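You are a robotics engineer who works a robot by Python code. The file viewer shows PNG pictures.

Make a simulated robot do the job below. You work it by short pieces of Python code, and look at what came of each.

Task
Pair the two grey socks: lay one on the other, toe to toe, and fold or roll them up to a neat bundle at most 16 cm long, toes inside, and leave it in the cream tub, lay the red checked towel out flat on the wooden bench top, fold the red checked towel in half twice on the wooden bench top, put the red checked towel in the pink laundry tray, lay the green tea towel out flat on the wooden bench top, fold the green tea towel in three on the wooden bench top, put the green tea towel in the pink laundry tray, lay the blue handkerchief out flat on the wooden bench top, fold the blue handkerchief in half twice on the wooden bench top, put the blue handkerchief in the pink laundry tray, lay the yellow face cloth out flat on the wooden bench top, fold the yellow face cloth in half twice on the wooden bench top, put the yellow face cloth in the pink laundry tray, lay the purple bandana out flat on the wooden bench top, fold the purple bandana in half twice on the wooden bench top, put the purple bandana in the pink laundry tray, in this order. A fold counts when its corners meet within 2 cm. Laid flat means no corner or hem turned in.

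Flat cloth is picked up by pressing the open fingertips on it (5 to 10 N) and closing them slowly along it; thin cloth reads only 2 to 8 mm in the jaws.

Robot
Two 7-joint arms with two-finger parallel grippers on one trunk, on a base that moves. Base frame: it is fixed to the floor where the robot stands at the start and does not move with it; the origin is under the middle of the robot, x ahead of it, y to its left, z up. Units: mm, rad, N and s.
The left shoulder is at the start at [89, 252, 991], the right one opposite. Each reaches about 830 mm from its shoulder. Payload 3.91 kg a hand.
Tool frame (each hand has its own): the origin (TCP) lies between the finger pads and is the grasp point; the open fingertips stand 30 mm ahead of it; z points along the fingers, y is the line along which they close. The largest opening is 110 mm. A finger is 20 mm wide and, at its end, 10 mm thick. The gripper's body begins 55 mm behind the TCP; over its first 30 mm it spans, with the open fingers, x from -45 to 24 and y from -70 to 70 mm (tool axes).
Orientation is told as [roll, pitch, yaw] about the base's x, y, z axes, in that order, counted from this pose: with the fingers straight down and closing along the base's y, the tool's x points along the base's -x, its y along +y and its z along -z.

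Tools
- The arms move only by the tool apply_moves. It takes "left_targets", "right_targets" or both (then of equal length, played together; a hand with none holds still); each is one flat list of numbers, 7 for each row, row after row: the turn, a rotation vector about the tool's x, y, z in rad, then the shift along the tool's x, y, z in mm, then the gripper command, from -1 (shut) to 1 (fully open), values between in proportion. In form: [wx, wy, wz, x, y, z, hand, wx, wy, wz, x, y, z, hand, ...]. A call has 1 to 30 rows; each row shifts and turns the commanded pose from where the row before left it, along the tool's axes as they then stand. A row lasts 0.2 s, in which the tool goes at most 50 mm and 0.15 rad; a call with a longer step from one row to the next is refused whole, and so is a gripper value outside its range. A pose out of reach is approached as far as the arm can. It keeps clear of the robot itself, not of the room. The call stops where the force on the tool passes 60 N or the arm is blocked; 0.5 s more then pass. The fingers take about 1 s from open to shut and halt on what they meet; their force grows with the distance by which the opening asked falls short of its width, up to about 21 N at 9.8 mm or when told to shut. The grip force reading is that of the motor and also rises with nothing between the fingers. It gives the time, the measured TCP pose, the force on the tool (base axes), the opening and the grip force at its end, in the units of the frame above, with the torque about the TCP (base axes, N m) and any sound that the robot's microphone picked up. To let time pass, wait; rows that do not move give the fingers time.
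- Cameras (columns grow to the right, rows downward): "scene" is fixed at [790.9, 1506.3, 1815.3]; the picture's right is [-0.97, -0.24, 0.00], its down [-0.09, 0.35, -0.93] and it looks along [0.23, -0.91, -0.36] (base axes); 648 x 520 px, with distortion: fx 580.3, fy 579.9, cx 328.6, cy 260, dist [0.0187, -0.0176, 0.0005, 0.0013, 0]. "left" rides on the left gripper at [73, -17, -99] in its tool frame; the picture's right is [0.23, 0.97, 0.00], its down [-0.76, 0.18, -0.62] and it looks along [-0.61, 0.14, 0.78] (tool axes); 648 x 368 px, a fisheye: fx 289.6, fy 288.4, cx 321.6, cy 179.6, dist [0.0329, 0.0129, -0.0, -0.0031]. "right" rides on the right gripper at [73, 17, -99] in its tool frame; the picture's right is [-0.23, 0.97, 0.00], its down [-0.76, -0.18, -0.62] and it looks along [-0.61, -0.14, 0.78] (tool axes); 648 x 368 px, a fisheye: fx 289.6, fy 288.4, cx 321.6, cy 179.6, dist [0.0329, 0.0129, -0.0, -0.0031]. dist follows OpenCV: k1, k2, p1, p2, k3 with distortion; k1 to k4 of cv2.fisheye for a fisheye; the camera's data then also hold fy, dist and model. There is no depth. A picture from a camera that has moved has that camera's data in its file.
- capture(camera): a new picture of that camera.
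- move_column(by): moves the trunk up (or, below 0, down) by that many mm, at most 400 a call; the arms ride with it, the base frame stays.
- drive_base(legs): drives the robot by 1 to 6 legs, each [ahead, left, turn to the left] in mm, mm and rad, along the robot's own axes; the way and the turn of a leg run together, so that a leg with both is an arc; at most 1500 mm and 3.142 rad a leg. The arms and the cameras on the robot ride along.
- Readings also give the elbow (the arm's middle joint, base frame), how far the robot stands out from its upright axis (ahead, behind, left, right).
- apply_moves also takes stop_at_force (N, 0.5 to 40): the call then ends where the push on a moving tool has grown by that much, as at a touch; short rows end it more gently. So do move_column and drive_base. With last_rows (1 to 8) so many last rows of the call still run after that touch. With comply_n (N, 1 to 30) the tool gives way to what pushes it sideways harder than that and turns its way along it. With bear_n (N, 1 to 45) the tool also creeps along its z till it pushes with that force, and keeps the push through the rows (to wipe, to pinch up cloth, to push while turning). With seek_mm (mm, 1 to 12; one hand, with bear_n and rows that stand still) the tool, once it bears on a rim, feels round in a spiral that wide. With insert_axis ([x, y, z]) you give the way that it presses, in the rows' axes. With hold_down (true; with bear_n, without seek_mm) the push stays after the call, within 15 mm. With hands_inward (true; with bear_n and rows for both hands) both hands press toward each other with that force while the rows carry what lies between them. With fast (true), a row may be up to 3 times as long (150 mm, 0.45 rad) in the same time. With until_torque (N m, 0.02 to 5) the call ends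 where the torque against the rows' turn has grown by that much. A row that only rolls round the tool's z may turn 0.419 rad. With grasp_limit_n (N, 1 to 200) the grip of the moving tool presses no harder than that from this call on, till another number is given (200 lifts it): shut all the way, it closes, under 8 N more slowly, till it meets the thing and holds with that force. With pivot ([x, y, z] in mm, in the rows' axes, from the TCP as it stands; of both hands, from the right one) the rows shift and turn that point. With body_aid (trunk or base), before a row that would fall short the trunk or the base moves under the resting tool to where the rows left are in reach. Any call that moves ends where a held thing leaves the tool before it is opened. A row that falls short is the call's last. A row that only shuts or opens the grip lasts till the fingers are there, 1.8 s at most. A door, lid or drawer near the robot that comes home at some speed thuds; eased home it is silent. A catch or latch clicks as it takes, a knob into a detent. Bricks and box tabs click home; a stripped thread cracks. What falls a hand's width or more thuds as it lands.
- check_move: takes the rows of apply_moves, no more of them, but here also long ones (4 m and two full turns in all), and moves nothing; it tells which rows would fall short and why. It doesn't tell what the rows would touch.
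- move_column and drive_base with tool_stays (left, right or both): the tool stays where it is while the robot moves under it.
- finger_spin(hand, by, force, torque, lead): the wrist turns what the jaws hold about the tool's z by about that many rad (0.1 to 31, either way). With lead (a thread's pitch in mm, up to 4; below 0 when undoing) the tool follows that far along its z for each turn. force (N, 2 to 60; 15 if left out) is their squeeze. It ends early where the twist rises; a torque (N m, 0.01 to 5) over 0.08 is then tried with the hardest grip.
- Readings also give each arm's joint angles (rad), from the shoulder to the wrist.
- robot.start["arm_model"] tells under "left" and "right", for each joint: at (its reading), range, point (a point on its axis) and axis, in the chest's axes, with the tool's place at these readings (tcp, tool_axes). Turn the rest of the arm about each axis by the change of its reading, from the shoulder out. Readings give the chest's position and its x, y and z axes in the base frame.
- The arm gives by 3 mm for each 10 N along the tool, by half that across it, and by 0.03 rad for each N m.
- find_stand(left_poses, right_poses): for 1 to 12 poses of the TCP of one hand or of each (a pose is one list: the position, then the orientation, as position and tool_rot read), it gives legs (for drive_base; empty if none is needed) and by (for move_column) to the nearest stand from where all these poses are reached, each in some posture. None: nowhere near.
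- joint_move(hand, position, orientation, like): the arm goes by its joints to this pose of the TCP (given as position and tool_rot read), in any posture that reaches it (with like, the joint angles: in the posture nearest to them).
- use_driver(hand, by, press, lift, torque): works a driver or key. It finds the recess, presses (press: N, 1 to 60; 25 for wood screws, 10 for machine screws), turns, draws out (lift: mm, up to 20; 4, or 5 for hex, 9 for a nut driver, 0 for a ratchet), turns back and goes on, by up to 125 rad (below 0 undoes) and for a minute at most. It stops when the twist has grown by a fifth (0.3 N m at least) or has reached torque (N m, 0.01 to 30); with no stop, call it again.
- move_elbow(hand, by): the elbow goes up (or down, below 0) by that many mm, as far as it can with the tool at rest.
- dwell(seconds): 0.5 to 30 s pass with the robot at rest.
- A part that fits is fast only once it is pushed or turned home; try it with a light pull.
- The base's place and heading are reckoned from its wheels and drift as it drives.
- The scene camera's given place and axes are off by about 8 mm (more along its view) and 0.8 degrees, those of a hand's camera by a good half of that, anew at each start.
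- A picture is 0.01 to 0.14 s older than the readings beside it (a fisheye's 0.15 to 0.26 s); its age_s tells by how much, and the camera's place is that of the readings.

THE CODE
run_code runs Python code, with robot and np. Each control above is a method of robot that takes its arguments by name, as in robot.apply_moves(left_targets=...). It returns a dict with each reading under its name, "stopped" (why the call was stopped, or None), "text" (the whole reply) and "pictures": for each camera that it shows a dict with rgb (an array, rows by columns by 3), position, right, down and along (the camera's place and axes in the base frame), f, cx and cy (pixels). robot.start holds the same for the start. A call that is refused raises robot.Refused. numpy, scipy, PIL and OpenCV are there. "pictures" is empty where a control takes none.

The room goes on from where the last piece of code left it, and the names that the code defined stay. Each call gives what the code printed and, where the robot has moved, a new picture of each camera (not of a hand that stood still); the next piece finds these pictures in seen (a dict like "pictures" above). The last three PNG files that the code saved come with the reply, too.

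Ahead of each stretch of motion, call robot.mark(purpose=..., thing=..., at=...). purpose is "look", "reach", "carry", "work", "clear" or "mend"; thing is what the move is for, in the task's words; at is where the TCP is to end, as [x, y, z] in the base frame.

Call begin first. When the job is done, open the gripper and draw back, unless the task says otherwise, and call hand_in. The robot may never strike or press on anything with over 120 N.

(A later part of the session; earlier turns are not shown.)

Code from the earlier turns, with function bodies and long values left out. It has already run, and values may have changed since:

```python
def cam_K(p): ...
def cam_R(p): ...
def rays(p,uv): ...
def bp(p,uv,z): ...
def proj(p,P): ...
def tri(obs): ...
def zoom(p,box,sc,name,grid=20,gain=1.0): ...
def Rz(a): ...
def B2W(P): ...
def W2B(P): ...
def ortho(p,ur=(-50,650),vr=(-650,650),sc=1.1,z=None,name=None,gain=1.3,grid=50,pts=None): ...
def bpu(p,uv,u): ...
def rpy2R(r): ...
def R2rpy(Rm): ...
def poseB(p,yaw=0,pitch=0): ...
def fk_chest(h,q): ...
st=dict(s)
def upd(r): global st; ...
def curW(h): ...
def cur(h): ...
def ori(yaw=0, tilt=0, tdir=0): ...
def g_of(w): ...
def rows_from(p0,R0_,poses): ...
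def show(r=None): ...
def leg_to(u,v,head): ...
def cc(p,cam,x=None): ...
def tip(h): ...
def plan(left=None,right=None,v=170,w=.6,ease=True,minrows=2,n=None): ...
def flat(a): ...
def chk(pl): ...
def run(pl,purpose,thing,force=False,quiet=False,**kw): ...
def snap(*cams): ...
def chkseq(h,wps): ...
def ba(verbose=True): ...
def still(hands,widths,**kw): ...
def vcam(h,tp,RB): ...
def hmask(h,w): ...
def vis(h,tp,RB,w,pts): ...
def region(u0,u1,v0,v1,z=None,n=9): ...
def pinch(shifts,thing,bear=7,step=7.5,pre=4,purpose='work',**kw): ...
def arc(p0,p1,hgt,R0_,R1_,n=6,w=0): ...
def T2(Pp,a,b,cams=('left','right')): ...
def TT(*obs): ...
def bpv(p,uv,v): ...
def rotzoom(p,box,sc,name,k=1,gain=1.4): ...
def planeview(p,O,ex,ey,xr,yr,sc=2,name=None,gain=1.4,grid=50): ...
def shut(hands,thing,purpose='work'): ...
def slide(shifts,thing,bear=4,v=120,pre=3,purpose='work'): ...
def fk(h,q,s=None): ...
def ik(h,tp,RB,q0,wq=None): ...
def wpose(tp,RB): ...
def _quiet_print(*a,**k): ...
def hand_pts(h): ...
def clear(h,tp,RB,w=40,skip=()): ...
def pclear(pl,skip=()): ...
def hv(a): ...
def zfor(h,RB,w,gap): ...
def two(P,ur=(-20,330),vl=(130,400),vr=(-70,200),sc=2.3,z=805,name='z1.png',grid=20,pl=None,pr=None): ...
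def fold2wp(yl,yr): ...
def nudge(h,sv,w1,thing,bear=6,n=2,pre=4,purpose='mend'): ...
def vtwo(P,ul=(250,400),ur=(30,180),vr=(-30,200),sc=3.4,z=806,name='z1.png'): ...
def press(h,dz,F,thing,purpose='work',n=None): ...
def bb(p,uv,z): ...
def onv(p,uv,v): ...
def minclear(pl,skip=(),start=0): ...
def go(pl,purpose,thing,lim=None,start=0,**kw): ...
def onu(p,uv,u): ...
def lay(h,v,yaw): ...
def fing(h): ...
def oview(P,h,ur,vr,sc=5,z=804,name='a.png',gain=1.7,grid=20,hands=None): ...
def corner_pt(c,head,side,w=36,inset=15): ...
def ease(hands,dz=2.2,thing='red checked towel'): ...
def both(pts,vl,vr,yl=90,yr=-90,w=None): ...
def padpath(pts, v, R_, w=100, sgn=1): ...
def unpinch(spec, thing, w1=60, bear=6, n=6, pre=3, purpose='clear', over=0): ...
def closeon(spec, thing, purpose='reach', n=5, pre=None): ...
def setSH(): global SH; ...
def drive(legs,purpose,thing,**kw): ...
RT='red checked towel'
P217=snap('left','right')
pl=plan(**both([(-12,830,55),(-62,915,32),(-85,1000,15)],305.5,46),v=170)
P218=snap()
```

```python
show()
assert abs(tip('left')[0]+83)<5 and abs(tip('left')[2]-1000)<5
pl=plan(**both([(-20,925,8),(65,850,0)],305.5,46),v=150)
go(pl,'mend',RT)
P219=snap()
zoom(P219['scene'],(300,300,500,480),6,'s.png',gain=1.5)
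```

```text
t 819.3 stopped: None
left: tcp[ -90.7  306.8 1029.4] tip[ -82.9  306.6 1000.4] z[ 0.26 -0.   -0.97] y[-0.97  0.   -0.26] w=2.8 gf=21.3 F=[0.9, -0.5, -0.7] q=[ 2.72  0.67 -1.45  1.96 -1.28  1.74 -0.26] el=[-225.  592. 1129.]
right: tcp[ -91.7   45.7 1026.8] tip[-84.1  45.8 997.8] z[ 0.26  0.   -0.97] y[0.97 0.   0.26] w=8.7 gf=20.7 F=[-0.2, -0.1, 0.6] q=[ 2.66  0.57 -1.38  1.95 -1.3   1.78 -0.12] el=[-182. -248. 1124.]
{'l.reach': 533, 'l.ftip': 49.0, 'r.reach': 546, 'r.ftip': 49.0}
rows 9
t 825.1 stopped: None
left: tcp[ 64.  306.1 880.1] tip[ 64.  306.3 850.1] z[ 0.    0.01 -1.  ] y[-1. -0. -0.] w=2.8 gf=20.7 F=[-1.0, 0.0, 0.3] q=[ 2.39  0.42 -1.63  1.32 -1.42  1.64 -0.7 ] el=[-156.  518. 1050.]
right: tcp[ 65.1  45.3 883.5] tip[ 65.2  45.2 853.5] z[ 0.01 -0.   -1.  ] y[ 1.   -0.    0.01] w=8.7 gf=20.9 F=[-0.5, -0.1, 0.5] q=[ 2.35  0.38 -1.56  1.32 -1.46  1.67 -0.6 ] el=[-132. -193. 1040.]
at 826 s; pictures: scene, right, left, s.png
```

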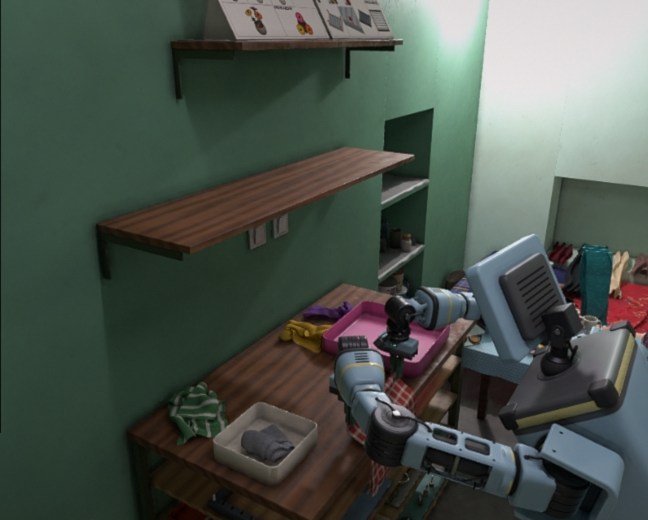

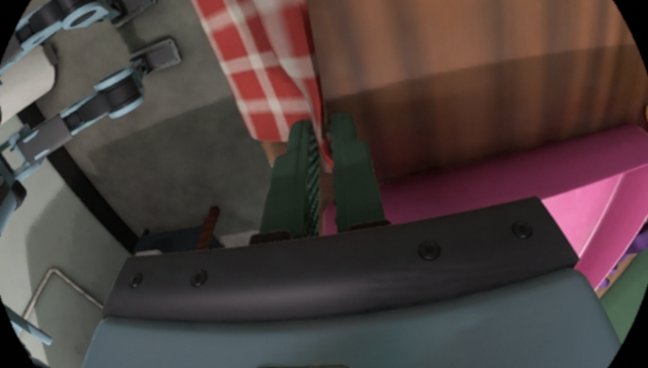

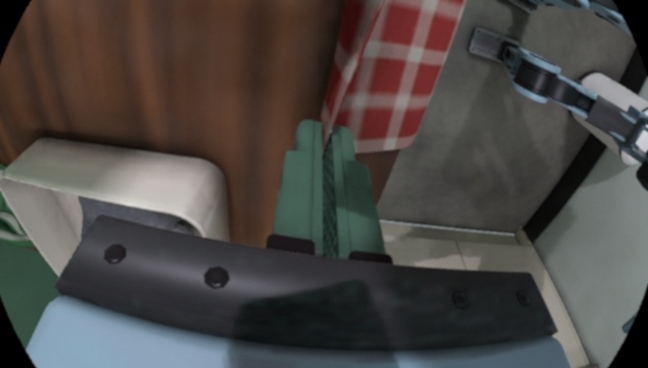

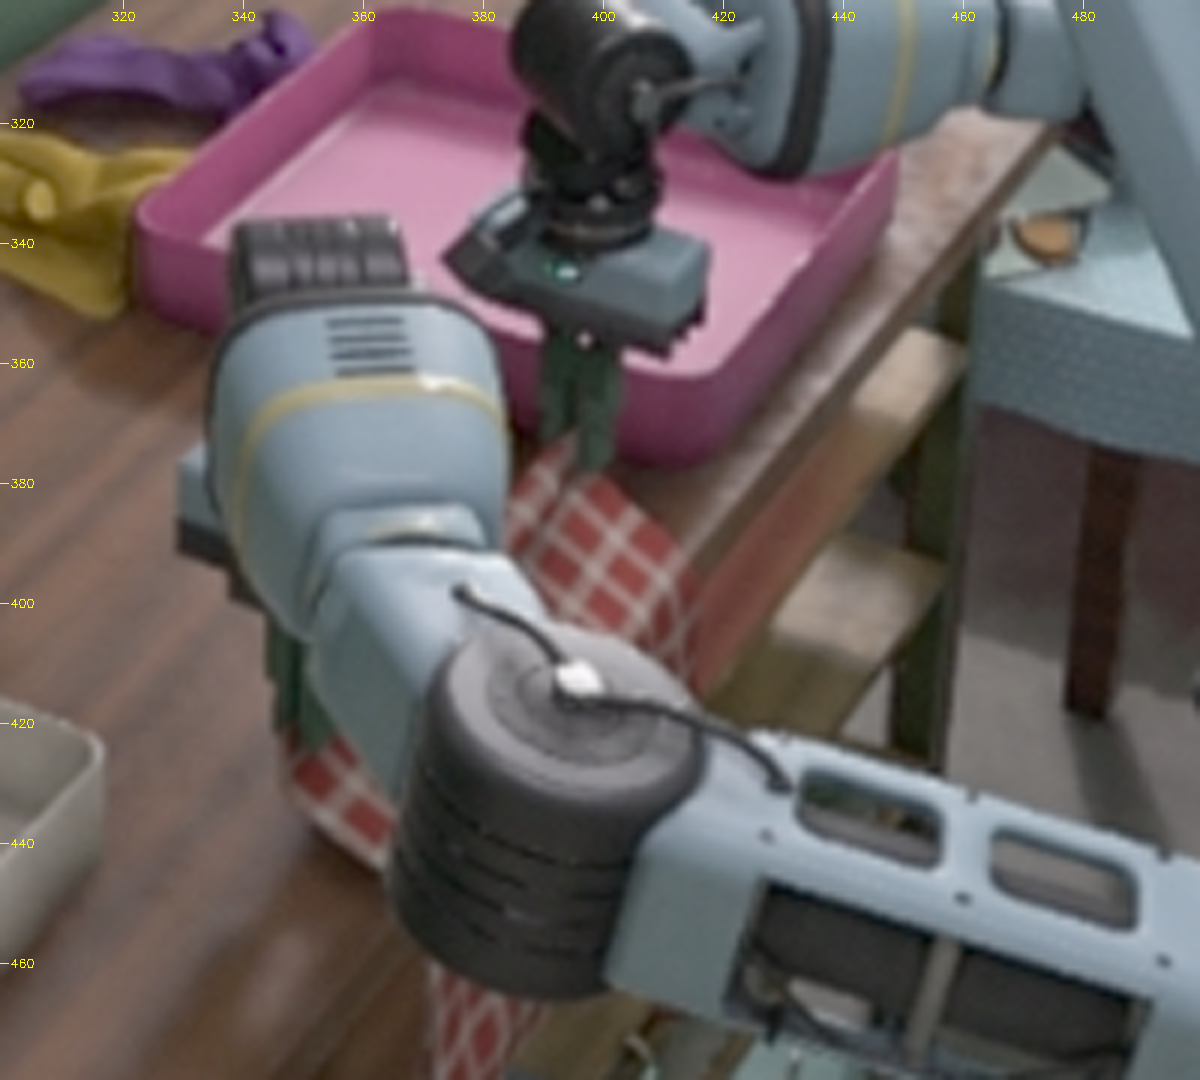

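```python
drive([[260,0,0]],'mend',RT)
P220=snap()
zoom(P220['scene'],(240,300,440,480),6,'s.png',gain=1.5)
pl=plan(**both([(352,822,-8),(366,808,-12)],305.5,46),v=100)
print(chk(pl),minclear(pl))
```

```text
base offset [-9.1  5.7] heading 0.036 dz -2
t 827.9 stopped: None
left: tcp[321.3 319.8 881.6] tip[321.5 320.  851.6] z[ 0.    0.01 -1.  ] y[-1.   -0.01 -0.  ] w=2.8 gf=21.1 F=[-0.9, -0.8, -0.1] q=[ 2.39  0.42 -1.63  1.32 -1.42  1.64 -0.7 ] el=[  98.  533. 1048.]
right: tcp[323.6  59.3 882.5] tip[323.9  59.2 852.5] z[ 0.01 -0.   -1.  ] y[1.   0.01 0.01] w=8.7 gf=21.2 F=[0.7, 0.3, -0.5] q=[ 2.35  0.38 -1.56  1.32 -1.46  1.67 -0.6 ] el=[ 128. -176. 1038.]
every row is in reach {('left', 'reach'): 619, ('left', 'ftip'): 4.9, ('left', 'tub'): 22, ('right', 'reach'): 627, ('right', 'ftip'): 4.9, ('right', 'trayL'): 55, ('right', 'trayF'): 55}
at 828 s; pictures: scene, right, left, s.png
```

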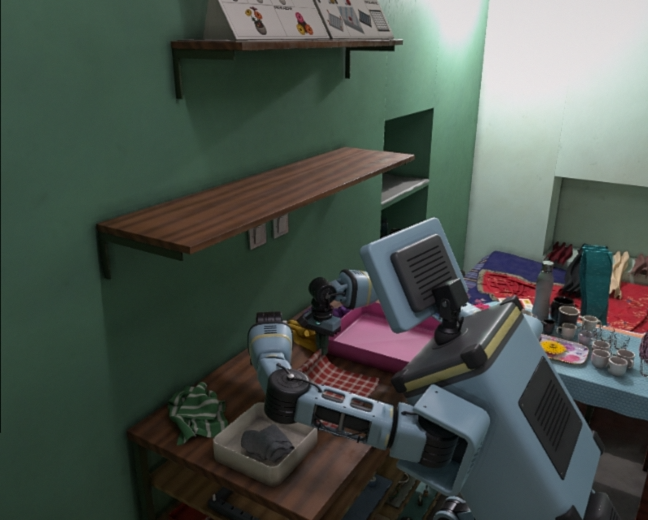

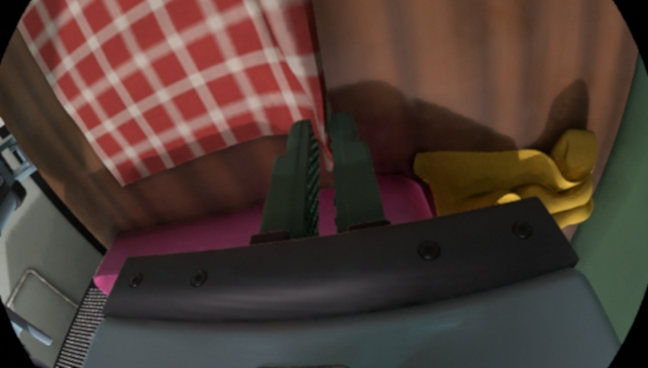

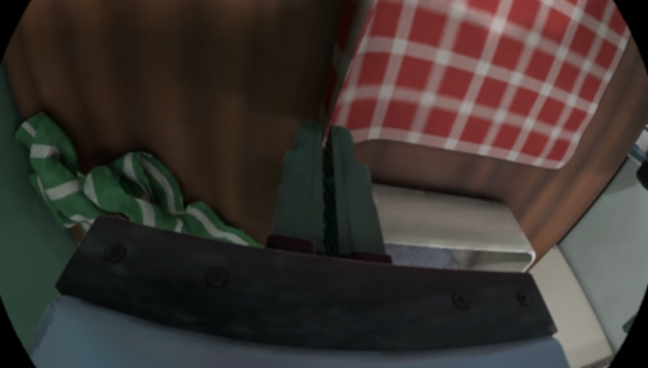

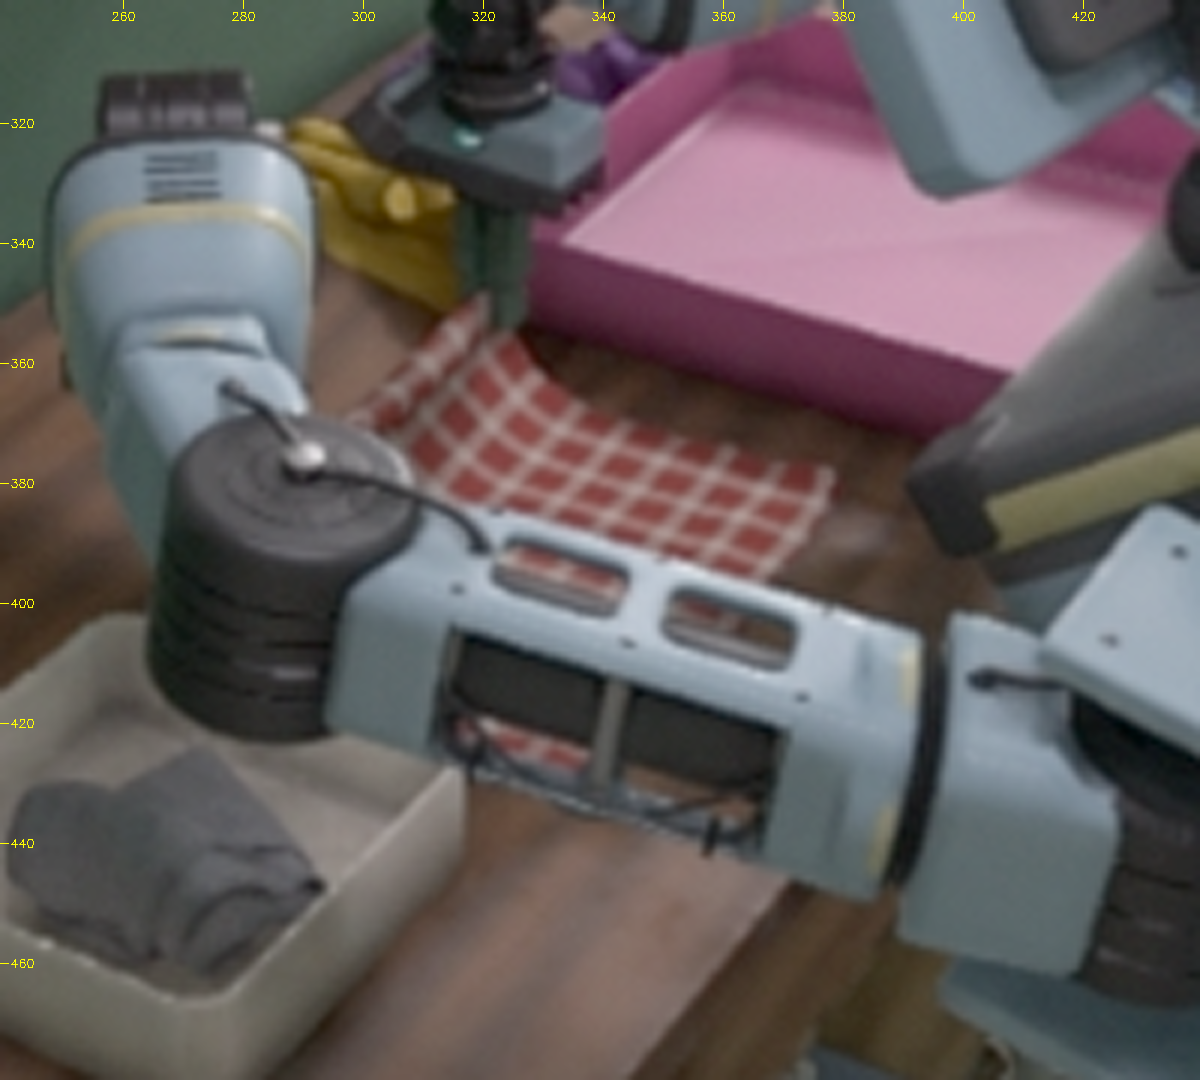

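```python
zoom(P220['left'],(480,40,648,200),6,'a.png',gain=1.6)
zoom(P220['right'],(10,20,190,200),6,'b.png',gain=1.5)
```

```text
at 828 s; pictures: a.png, b.png
```

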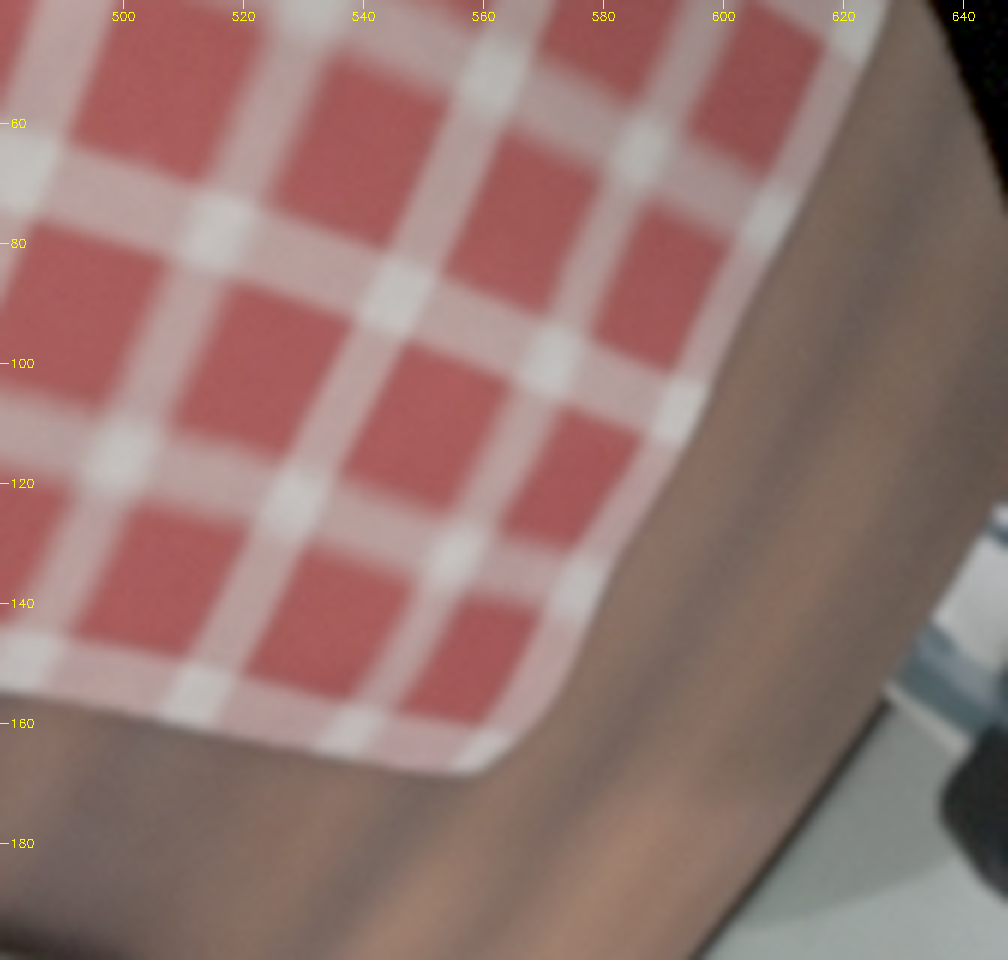

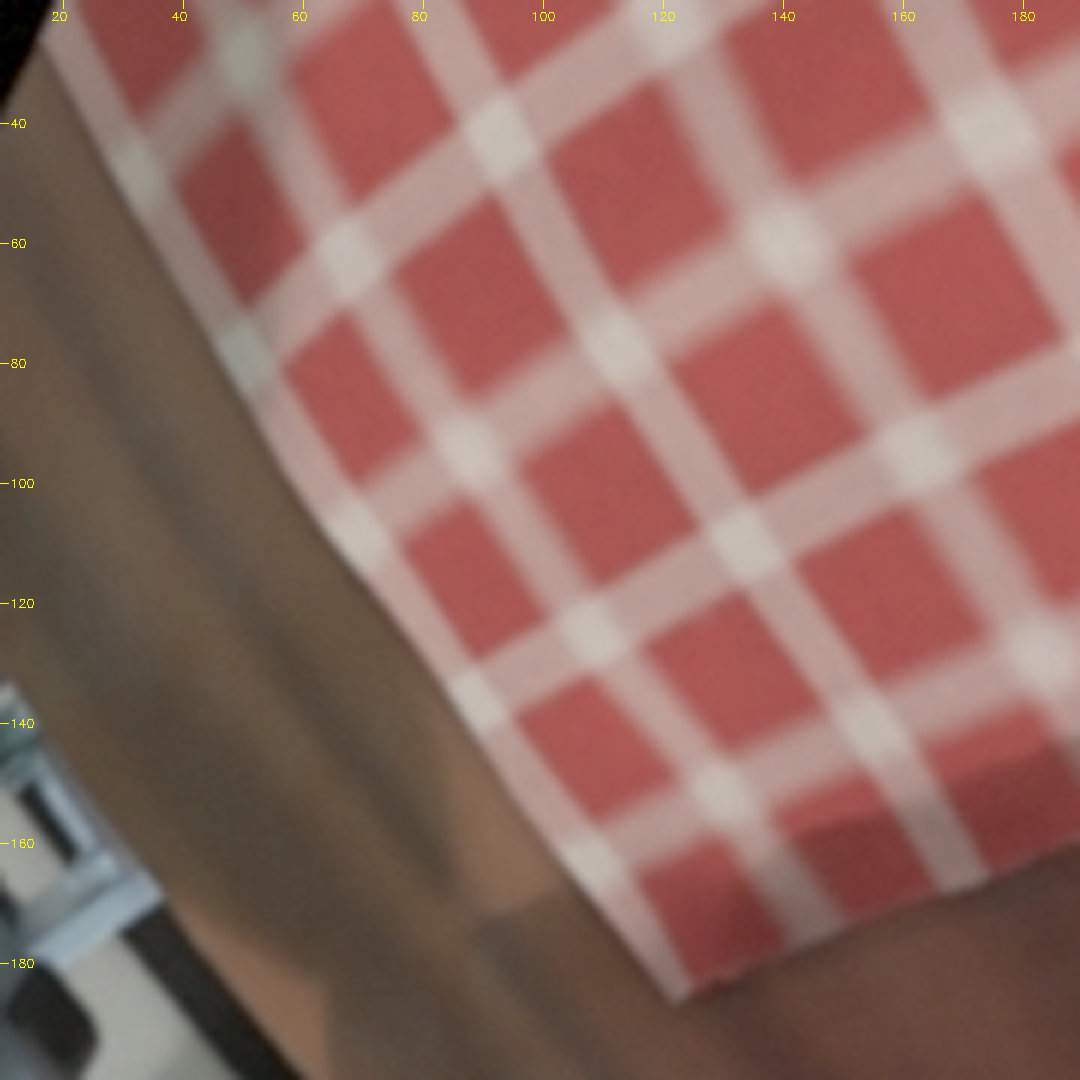

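```python
pl=plan(**both([(350,823,-7),(364,808,-11)],315,54.5),v=100)
go(pl,'mend',RT,quiet=True)
pl=plan(left=[((364,315,808),None,24),((376,315,830),ori(90,-5,0),40),((372,300,880),ori(75,0,0),60)],right=[((364,54.5,808),None,28),((376,54.5,830),ori(-90,-5,0),44),((350,60,880),ori(-75,0,0),60)],v=120)
go(pl,'clear',RT)
P221=snap()
oview(P221,'left',(60,420),(100,400),sc=2.6,z=803,name='a.png')
oview(P221,'right',(60,420),(-20,280),sc=2.6,z=803,name='b.png')
```

```text
{'l.reach': 612, 'l.ftip': 5.1, 'l.tub': 20, 'r.reach': 623, 'r.ftip': 5.1}
{'l.reach': 612, 'l.ftip': 3.4, 'l.tub': 24, 'r.reach': 624, 'r.ftip': 3.2}
rows 7
t 832.4 stopped: None
left: tcp[372.  296.1 907.3] tip[371.9 296.2 877.3] z[-0.  0. -1.] y[-0.97  0.26  0.  ] w=60.1 gf=0.0 F=[0.3, 0.0, -0.4] q=[ 2.4   0.21 -1.61  0.91 -1.42  1.7  -1.16] el=[ 113.  461. 1057.]
right: tcp[351.9  59.6 908. ] tip[351.9  59.4 878. ] z[-0. -0. -1.] y[ 0.97  0.26 -0.  ] w=60.1 gf=0.2 F=[-0.3, 0.7, 1.0] q=[ 2.38  0.3  -1.54  1.13 -1.46  1.72 -0.96] el=[ 133. -153. 1048.]
at 832 s; pictures: scene, right, left, a.png, b.png
```

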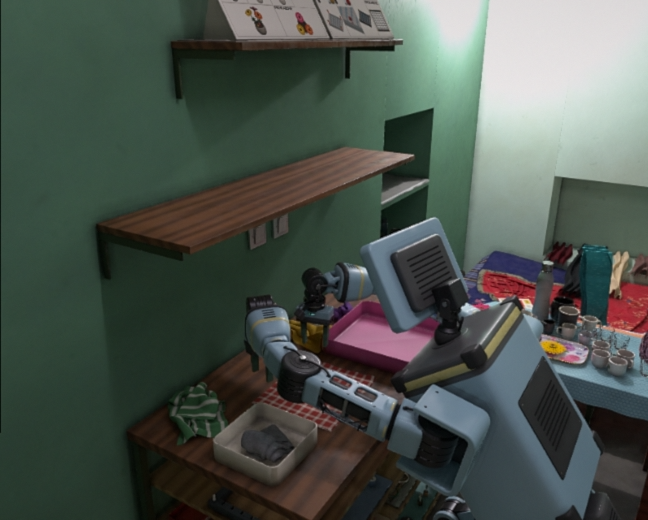

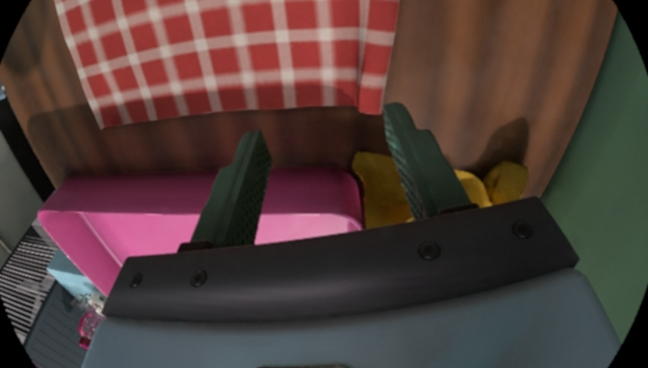

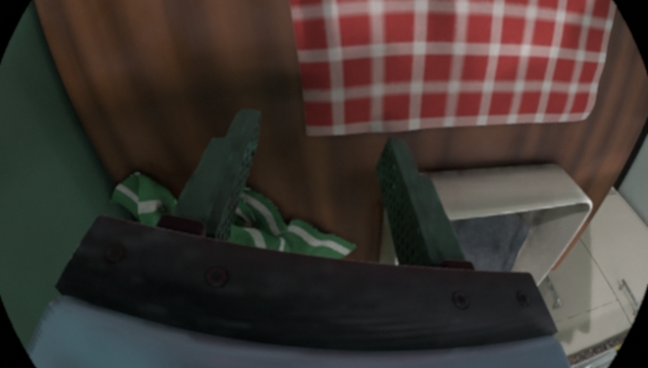

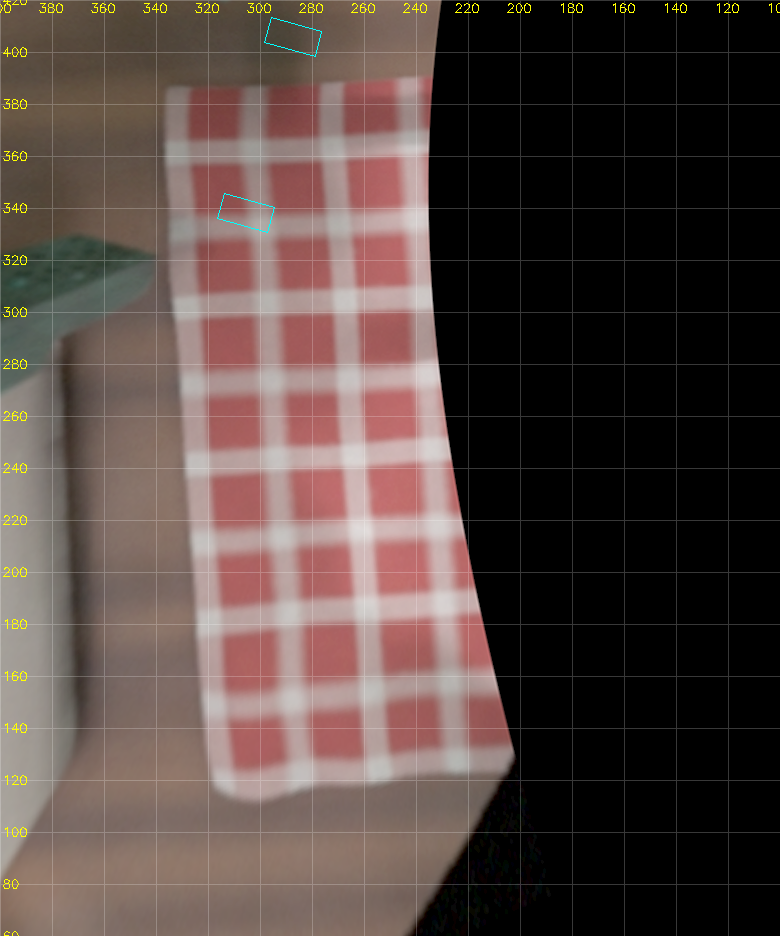

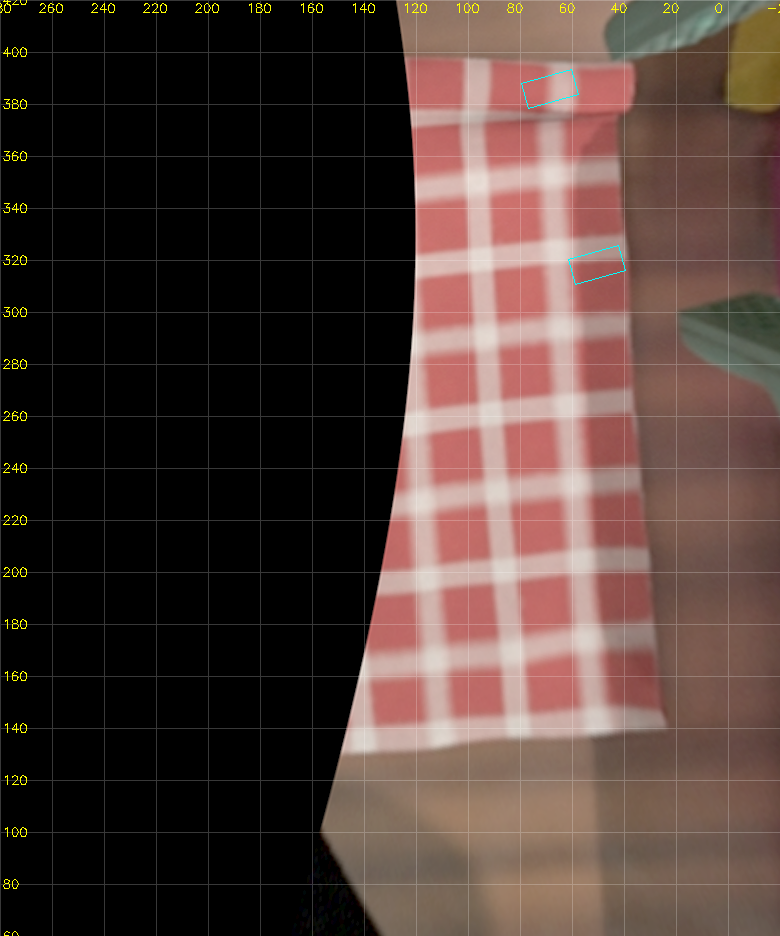

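```python
FAR=np.array([373,187.6]);NEAR=np.array([147,172.4])
for yr,mid in((-176,-125),(4,-35)):
    pl=plan(left=[((380,240,870),ori(35,0,0),70),((*FAR,835),ori(4,0,0),80),((*FAR,806),None,80)],right=[((215,90,870),ori(mid,0,0),70),((*NEAR,835),ori(yr,0,0),80),((*NEAR,806),None,80)])
    print(yr,pl['N'],chk(pl),minclear(pl))
print([ (j['range']) for j in robot.start['arm_model']['right']['joints']] if 'joints' in robot.start['arm_model']['right'] else robot.start['arm_model']['right'].keys())
```

```text
-176 18 every row is in reach {('left', 'reach'): 616, ('left', 'ftip'): 5.0, ('left', 'tub'): 35, ('right', 'reach'): 576, ('right', 'ftip'): 5.0}
4 14 every row is in reach {('left', 'reach'): 616, ('left', 'ftip'): 5.0, ('left', 'tub'): 35, ('right', 'reach'): 575, ('right', 'ftip'): 5.0}
dict_keys(['at', 'range', 'point', 'axis', 'slides', 'tcp', 'tool_axes'])
at 832 s; pictures: scene
```

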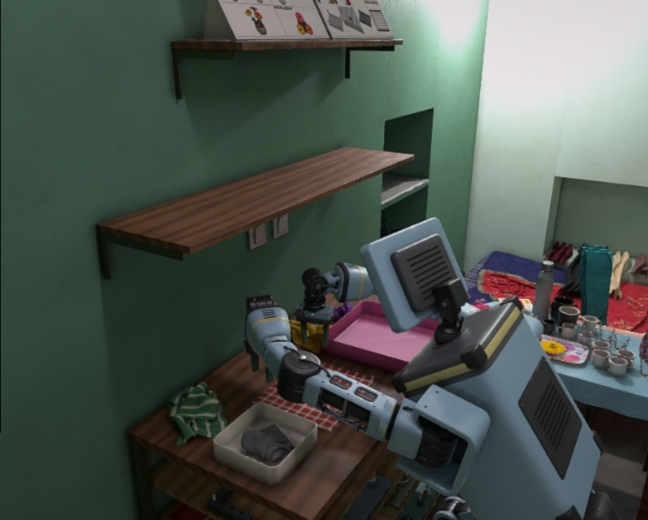

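```python
pl=plan(left=[((382,245,872),ori(38,0,0),70),((*FAR,832),ori(4,0,0),80)],right=[((215,90,872),ori(-130,0,0),70),((*NEAR,832),ori(-176,0,0),80)],w=.7)
go(pl,'reach',RT)
P222=snap()
oview(P222,'left',(240,440),(60,320),sc=3.6,z=803,name='a.png')
oview(P222,'right',(80,280),(40,300),sc=3.6,z=803,name='b.png')
```

```text
{'l.reach': 614, 'l.ftip': 31.0, 'l.tub': 35, 'r.reach': 576, 'r.ftip': 31.0}
rows 15
t 836.0 stopped: None
left: tcp[371.4 190.7 861.1] tip[371.4 190.7 831.1] z[ 0.  0. -1.] y[-0.07  1.    0.  ] w=79.5 gf=0.1 F=[0.1, -0.5, -0.3] q=[ 2.31 -0.08 -1.59  0.66 -1.48  1.64 -2.36] el=[ 120.  367. 1029.]
right: tcp[144.4 173.3 860.6] tip[144.2 173.3 830.6] z[-0.01  0.   -1.  ] y[ 0.06 -1.   -0.  ] w=79.6 gf=0.0 F=[0.2, 0.2, 1.1] q=[ 2.43  0.26 -1.64  1.86 -1.36  1.5   1.56] el=[ 134. -133. 1068.]
at 836 s; pictures: scene, right, left, a.png, b.png
```

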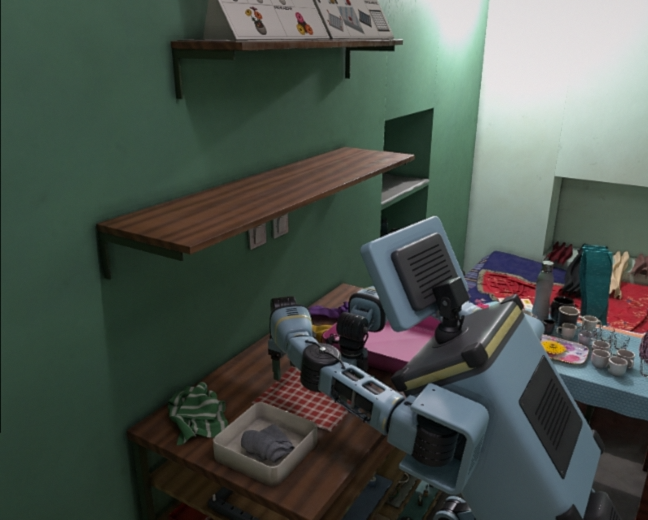

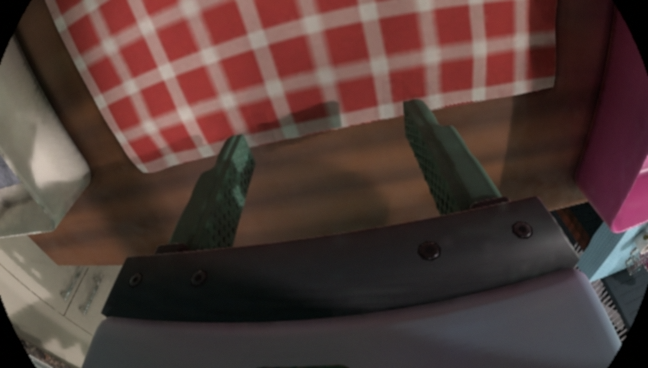

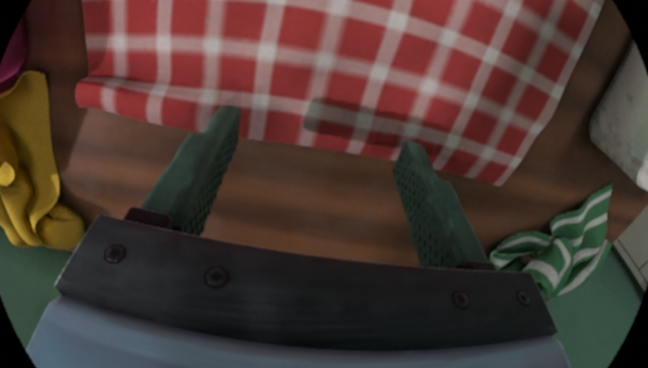

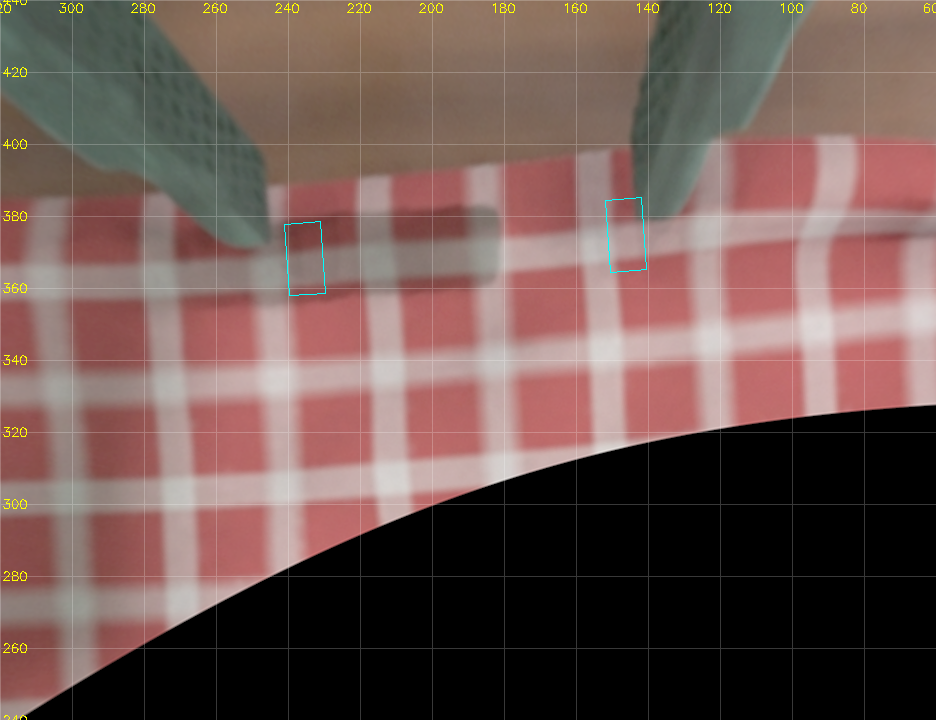

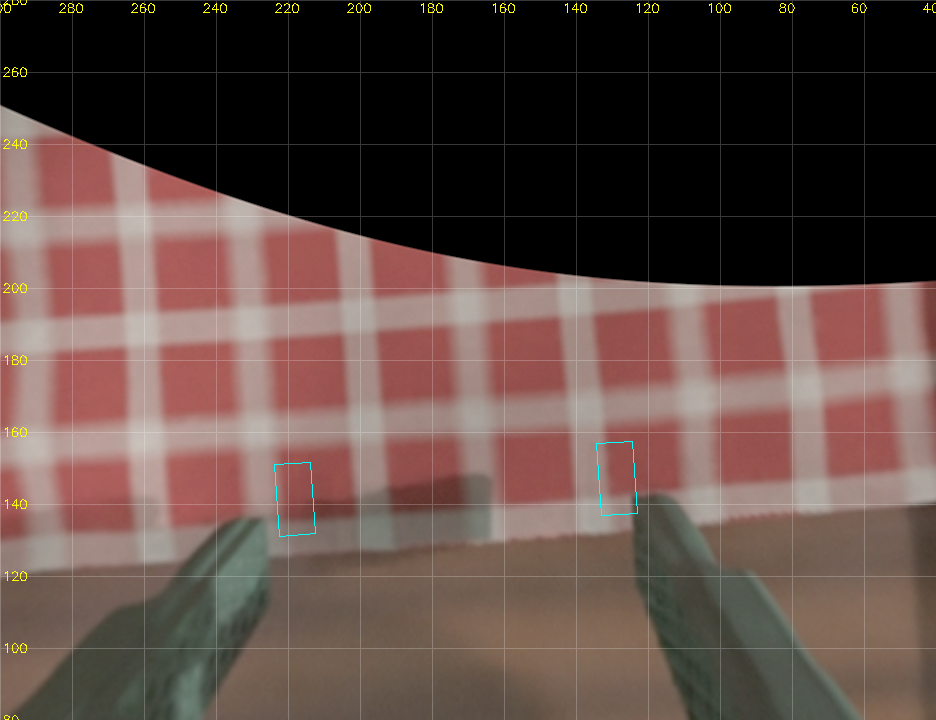

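```python
pl=plan(left=[((374,186.5,805.5),ori(4,0,0),80)],right=[((149,172,805.5),ori(-176,0,0),80)],v=70)
go(pl,'reach',RT)
pinch({'left':(0,0,0),'right':(0,0,0)},RT,bear=8,step=8)
```

```text
{'l.reach': 614, 'l.ftip': 4.5, 'r.reach': 441, 'r.ftip': 4.5}
rows 4
t 837.3 stopped: None
left: tcp[374.2 184.5 835.1] tip[374.3 184.5 805.1] z[ 0.  0. -1.] y[-0.07  1.   -0.  ] w=79.5 gf=0.1 F=[-0.3, 0.1, 0.1] q=[ 2.27 -0.1  -1.61  0.64 -1.5   1.6  -2.37] el=[ 124.  360. 1014.]
right: tcp[150.6 171.5 836.4] tip[150.8 171.5 806.4] z[ 0.01  0.   -1.  ] y[ 0.07 -1.   -0.  ] w=79.6 gf=0.1 F=[-0.2, -0.1, 0.3] q=[ 2.39  0.26 -1.67  1.86 -1.41  1.47  1.55] el=[ 135. -137. 1052.]
t 842.4 stopped: None
left: tcp[374.6 186.7 832.8] tip[374.7 186.7 802.8] z[ 0.  0. -1.] y[-0.07  1.    0.  ] w=14.9 gf=20.8 F=[-1.5, 0.7, 8.2] q=[ 2.26 -0.09 -1.61  0.66 -1.5   1.59 -2.36] el=[ 120.  363. 1016.]
right: tcp[149.1 171.2 832.3] tip[149.2 171.4 802.3] z[ 0.  0. -1.] y[ 0.07 -1.   -0.  ] w=5.7 gf=14.7 F=[1.1, 1.4, 8.7] q=[ 2.38  0.26 -1.67  1.86 -1.42  1.46  1.55] el=[ 134. -137. 1048.]
at 842 s; pictures: scene, right, left
```

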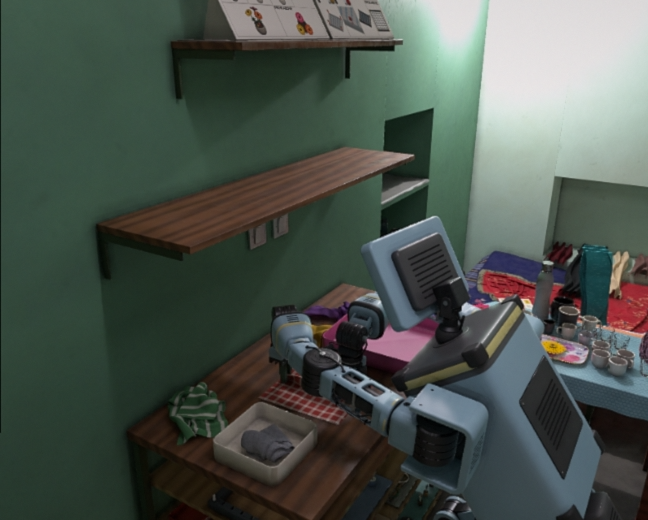

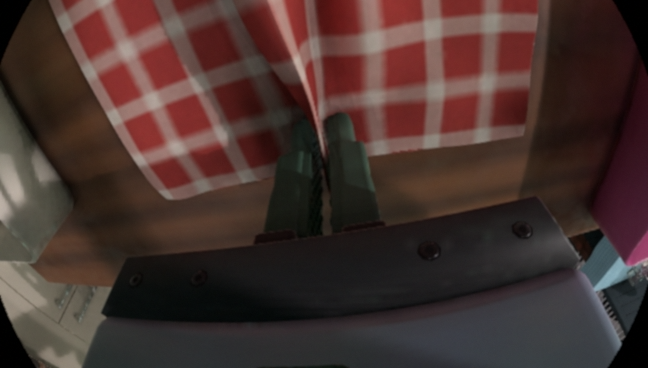

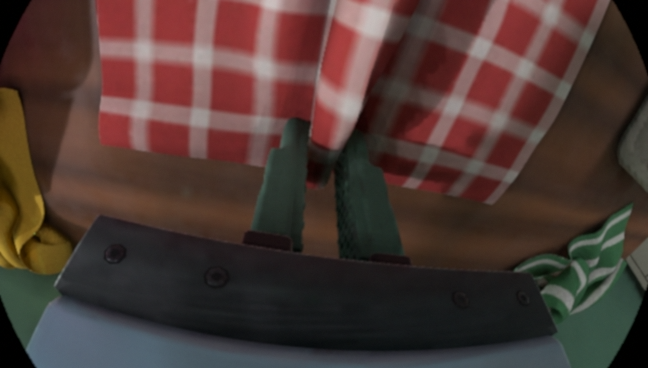

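```python
def pair(pts,half,w=None,yl=0,yr=-180):
    # pts: (u,v,z,ang,tilt,tdir); left hand at +half along heading ang
    L=[];R=[]
    for p in pts:
        u,v,z,a=p[:4];t=p[4] if len(p)>4 else 0;td=p[5] if len(p)>5 else 0
        c=np.array([u,v,z],float);hh=p[6] if len(p)>6 else half
        L.append((c+hh*hv(a),ori(a+yl,t,td),w));R.append((c-hh*hv(a),ori(a+yr,t,td),w))
    return dict(left=L,right=R)
ease(['left','right'])
pl=plan(**pair([(262,179,850,4),(262,179,915,4),(264,179,942,14),(275,178,945,40),(290,177,942,66),(300,176,935,90)],113),v=150,w=.7)
print(pl['N'],chk(pl),minclear(pl))
if st['left_width']>1.5 and st['right_width']>3.5:
    go(pl,'work',RT)
    P223=snap()
    zoom(P223['scene'],(240,280,440,460),6,'s.png',gain=1.5)
```

```text
t 843.1 stopped: None
left: tcp[375.2 186.5 832.9] tip[375.2 186.5 802.9] z[ 0.  0. -1.] y[-0.07  1.    0.  ] w=14.8 gf=20.8 F=[-2.0, 0.6, 4.5] q=[ 2.26 -0.09 -1.61  0.65 -1.5   1.59 -2.37] el=[ 120.  363. 1013.]
right: tcp[149.1 170.5 834. ] tip[149.2 170.6 804. ] z[ 0.  0. -1.] y[ 0.07 -1.   -0.  ] w=5.1 gf=13.5 F=[1.9, 0.4, 2.2] q=[ 2.38  0.26 -1.67  1.86 -1.42  1.47  1.55] el=[ 133. -136. 1050.]
16 left hand would fall short: row 5 (row 5: the arm would meet the robot's body; short by 28.0 mm and 0.052 rad; another posture of the arm reaches the last pose; with body_aid the robot looks for a place from which the rows are in reach) {('left', 'reach'): 631, ('left', 'ftip'): 10.1, ('right', 'reach'): 548, ('right', 'ftip'): 10.8}
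{'l.reach': 631, 'l.ftip': 10.1, 'r.reach': 548, 'r.ftip': 10.8}
CHECK: left hand would fall short: row 5 (row 5: the arm would meet the robot's body; short by 28.0 mm and 0.052 rad; another posture of the arm reaches the last pose; with body_aid the robot looks for a place from which the rows are in reach)
Traceback (most recent call last):
  File "code338", line 13, in <module>
    go(pl,'work',RT)
    ~~^^^^^^^^^^^^^^
  File "code257", line 15, in go
    return run(pl,purpose,thing,**kw)
  File "code15", line 45, in run
    if not force: raise RuntimeError('not in reach')
                  ^^^^^^^^^^^^^^^^^^^^^^^^^^^^^^^^^^
RuntimeError: not in reach
at 843 s; pictures: scene
```

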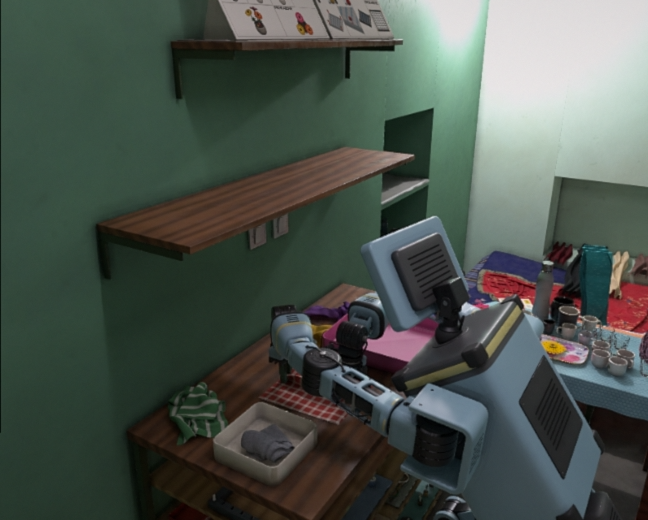

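```python
pl=plan(**pair([(260,180,850,5),(254,184,900,11),(256,185,936,24),(272,180,943,46),(290,177,941,68),(300,176,935,90)],113),v=150,w=.7)
print(pl['N'],chk(pl),minclear(pl))
go(pl,'work',RT)
P223=snap()
zoom(P223['scene'],(240,280,440,460),6,'s.png',gain=1.5)
```

```text
15 every row is in reach {('left', 'reach'): 615, ('left', 'ftip'): 10.1, ('right', 'reach'): 548, ('right', 'ftip'): 10.8}
{'l.reach': 615, 'l.ftip': 10.1, 'r.reach': 548, 'r.ftip': 10.8}
rows 15
t 846.7 stopped: None
left: tcp[300.2 289.2 961. ] tip[300.3 289.1 931. ] z[ 0. -0. -1.] y[-1.  0. -0.] w=13.1 gf=18.9 F=[-0.4, -1.5, -0.4] q=[ 2.49  0.36 -1.54  1.3  -1.34  1.77 -0.64] el=[  97.  508. 1084.]
right: tcp[301.9  65.6 961.7] tip[301.7  65.5 931.7] z[-0. -0. -1.] y[ 1.    0.01 -0.  ] w=4.7 gf=12.6 F=[0.0, 1.1, 0.1] q=[ 2.45  0.37 -1.47  1.32 -1.38  1.82 -0.55] el=[ 123. -172. 1073.]
at 847 s; pictures: scene, right, left, s.png
```

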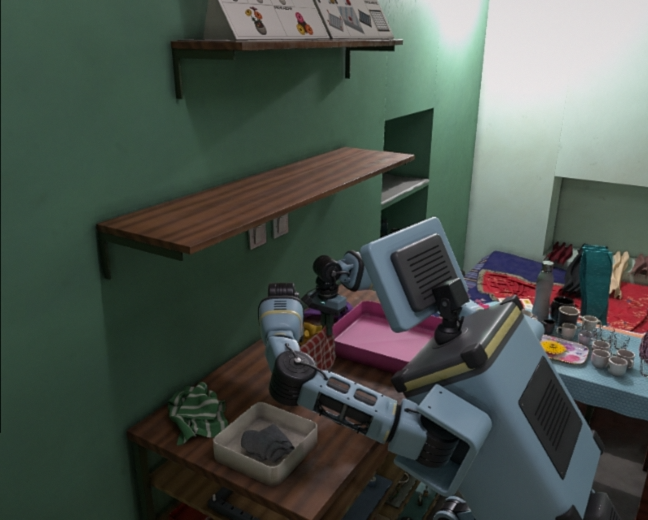

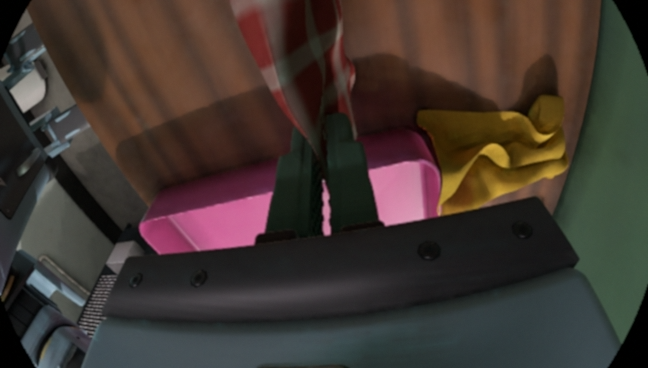

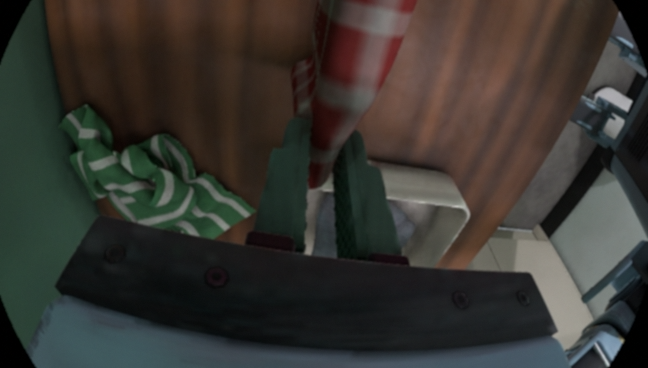

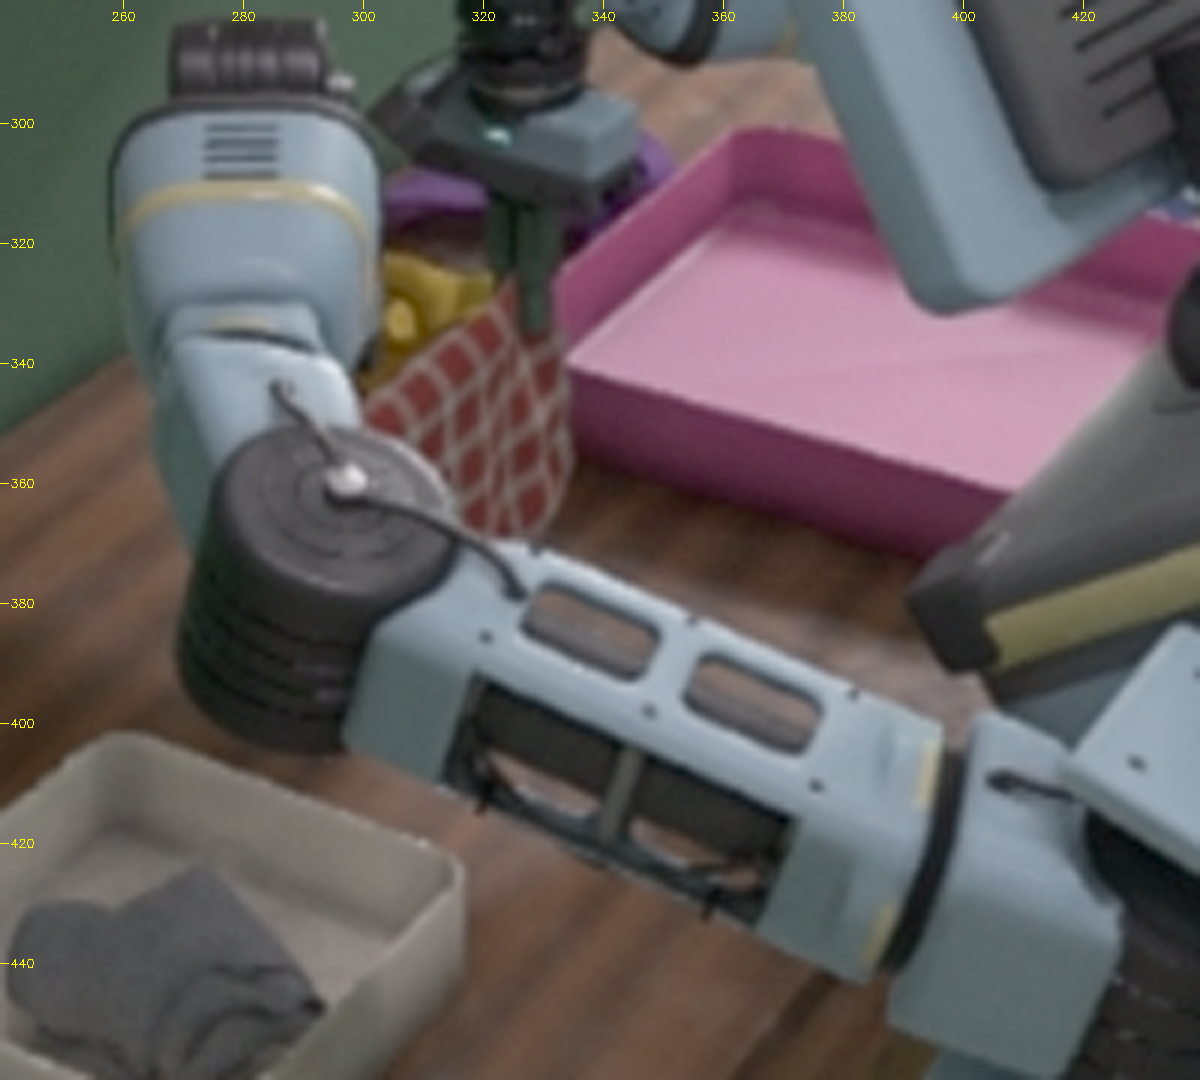

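```python
pl=plan(**pair([(286,176,920,90,2,0),(256,176,886,90,8,0),(214,176,842,90,16,0),(176,176,812,90,22,0)],113),v=130)
go(pl,'work',RT)
P224=snap()
oview(P224,'left',(140,340),(170,370),sc=4.5,z=804,name='a.png')
oview(P224,'right',(140,340),(-10,190),sc=4.5,z=804,name='b.png')
```

```text
{'l.reach': 528, 'l.ftip': 7.3, 'l.tub': 21, 'r.reach': 542, 'r.ftip': 7.3}
rows 9
t 849.6 stopped: None
left: tcp[164.8 288.1 841. ] tip[175.9 288.2 813.1] z[ 0.37  0.   -0.93] y[-0.93  0.   -0.37] w=13.2 gf=19.0 F=[-0.5, -0.6, 1.0] q=[ 2.41  0.63 -1.69  2.26 -1.82  1.48  0.04] el=[  67.  593. 1043.]
right: tcp[163.2  63.8 840.9] tip[174.5  63.7 813.1] z[ 0.38 -0.   -0.93] y[ 0.93 -0.01  0.38] w=4.9 gf=13.8 F=[0.4, 2.1, 1.8] q=[ 2.35  0.6  -1.62  2.27 -1.85  1.58  0.15] el=[ 102. -246. 1029.]
at 850 s; pictures: scene, right, left, a.png, b.png
```

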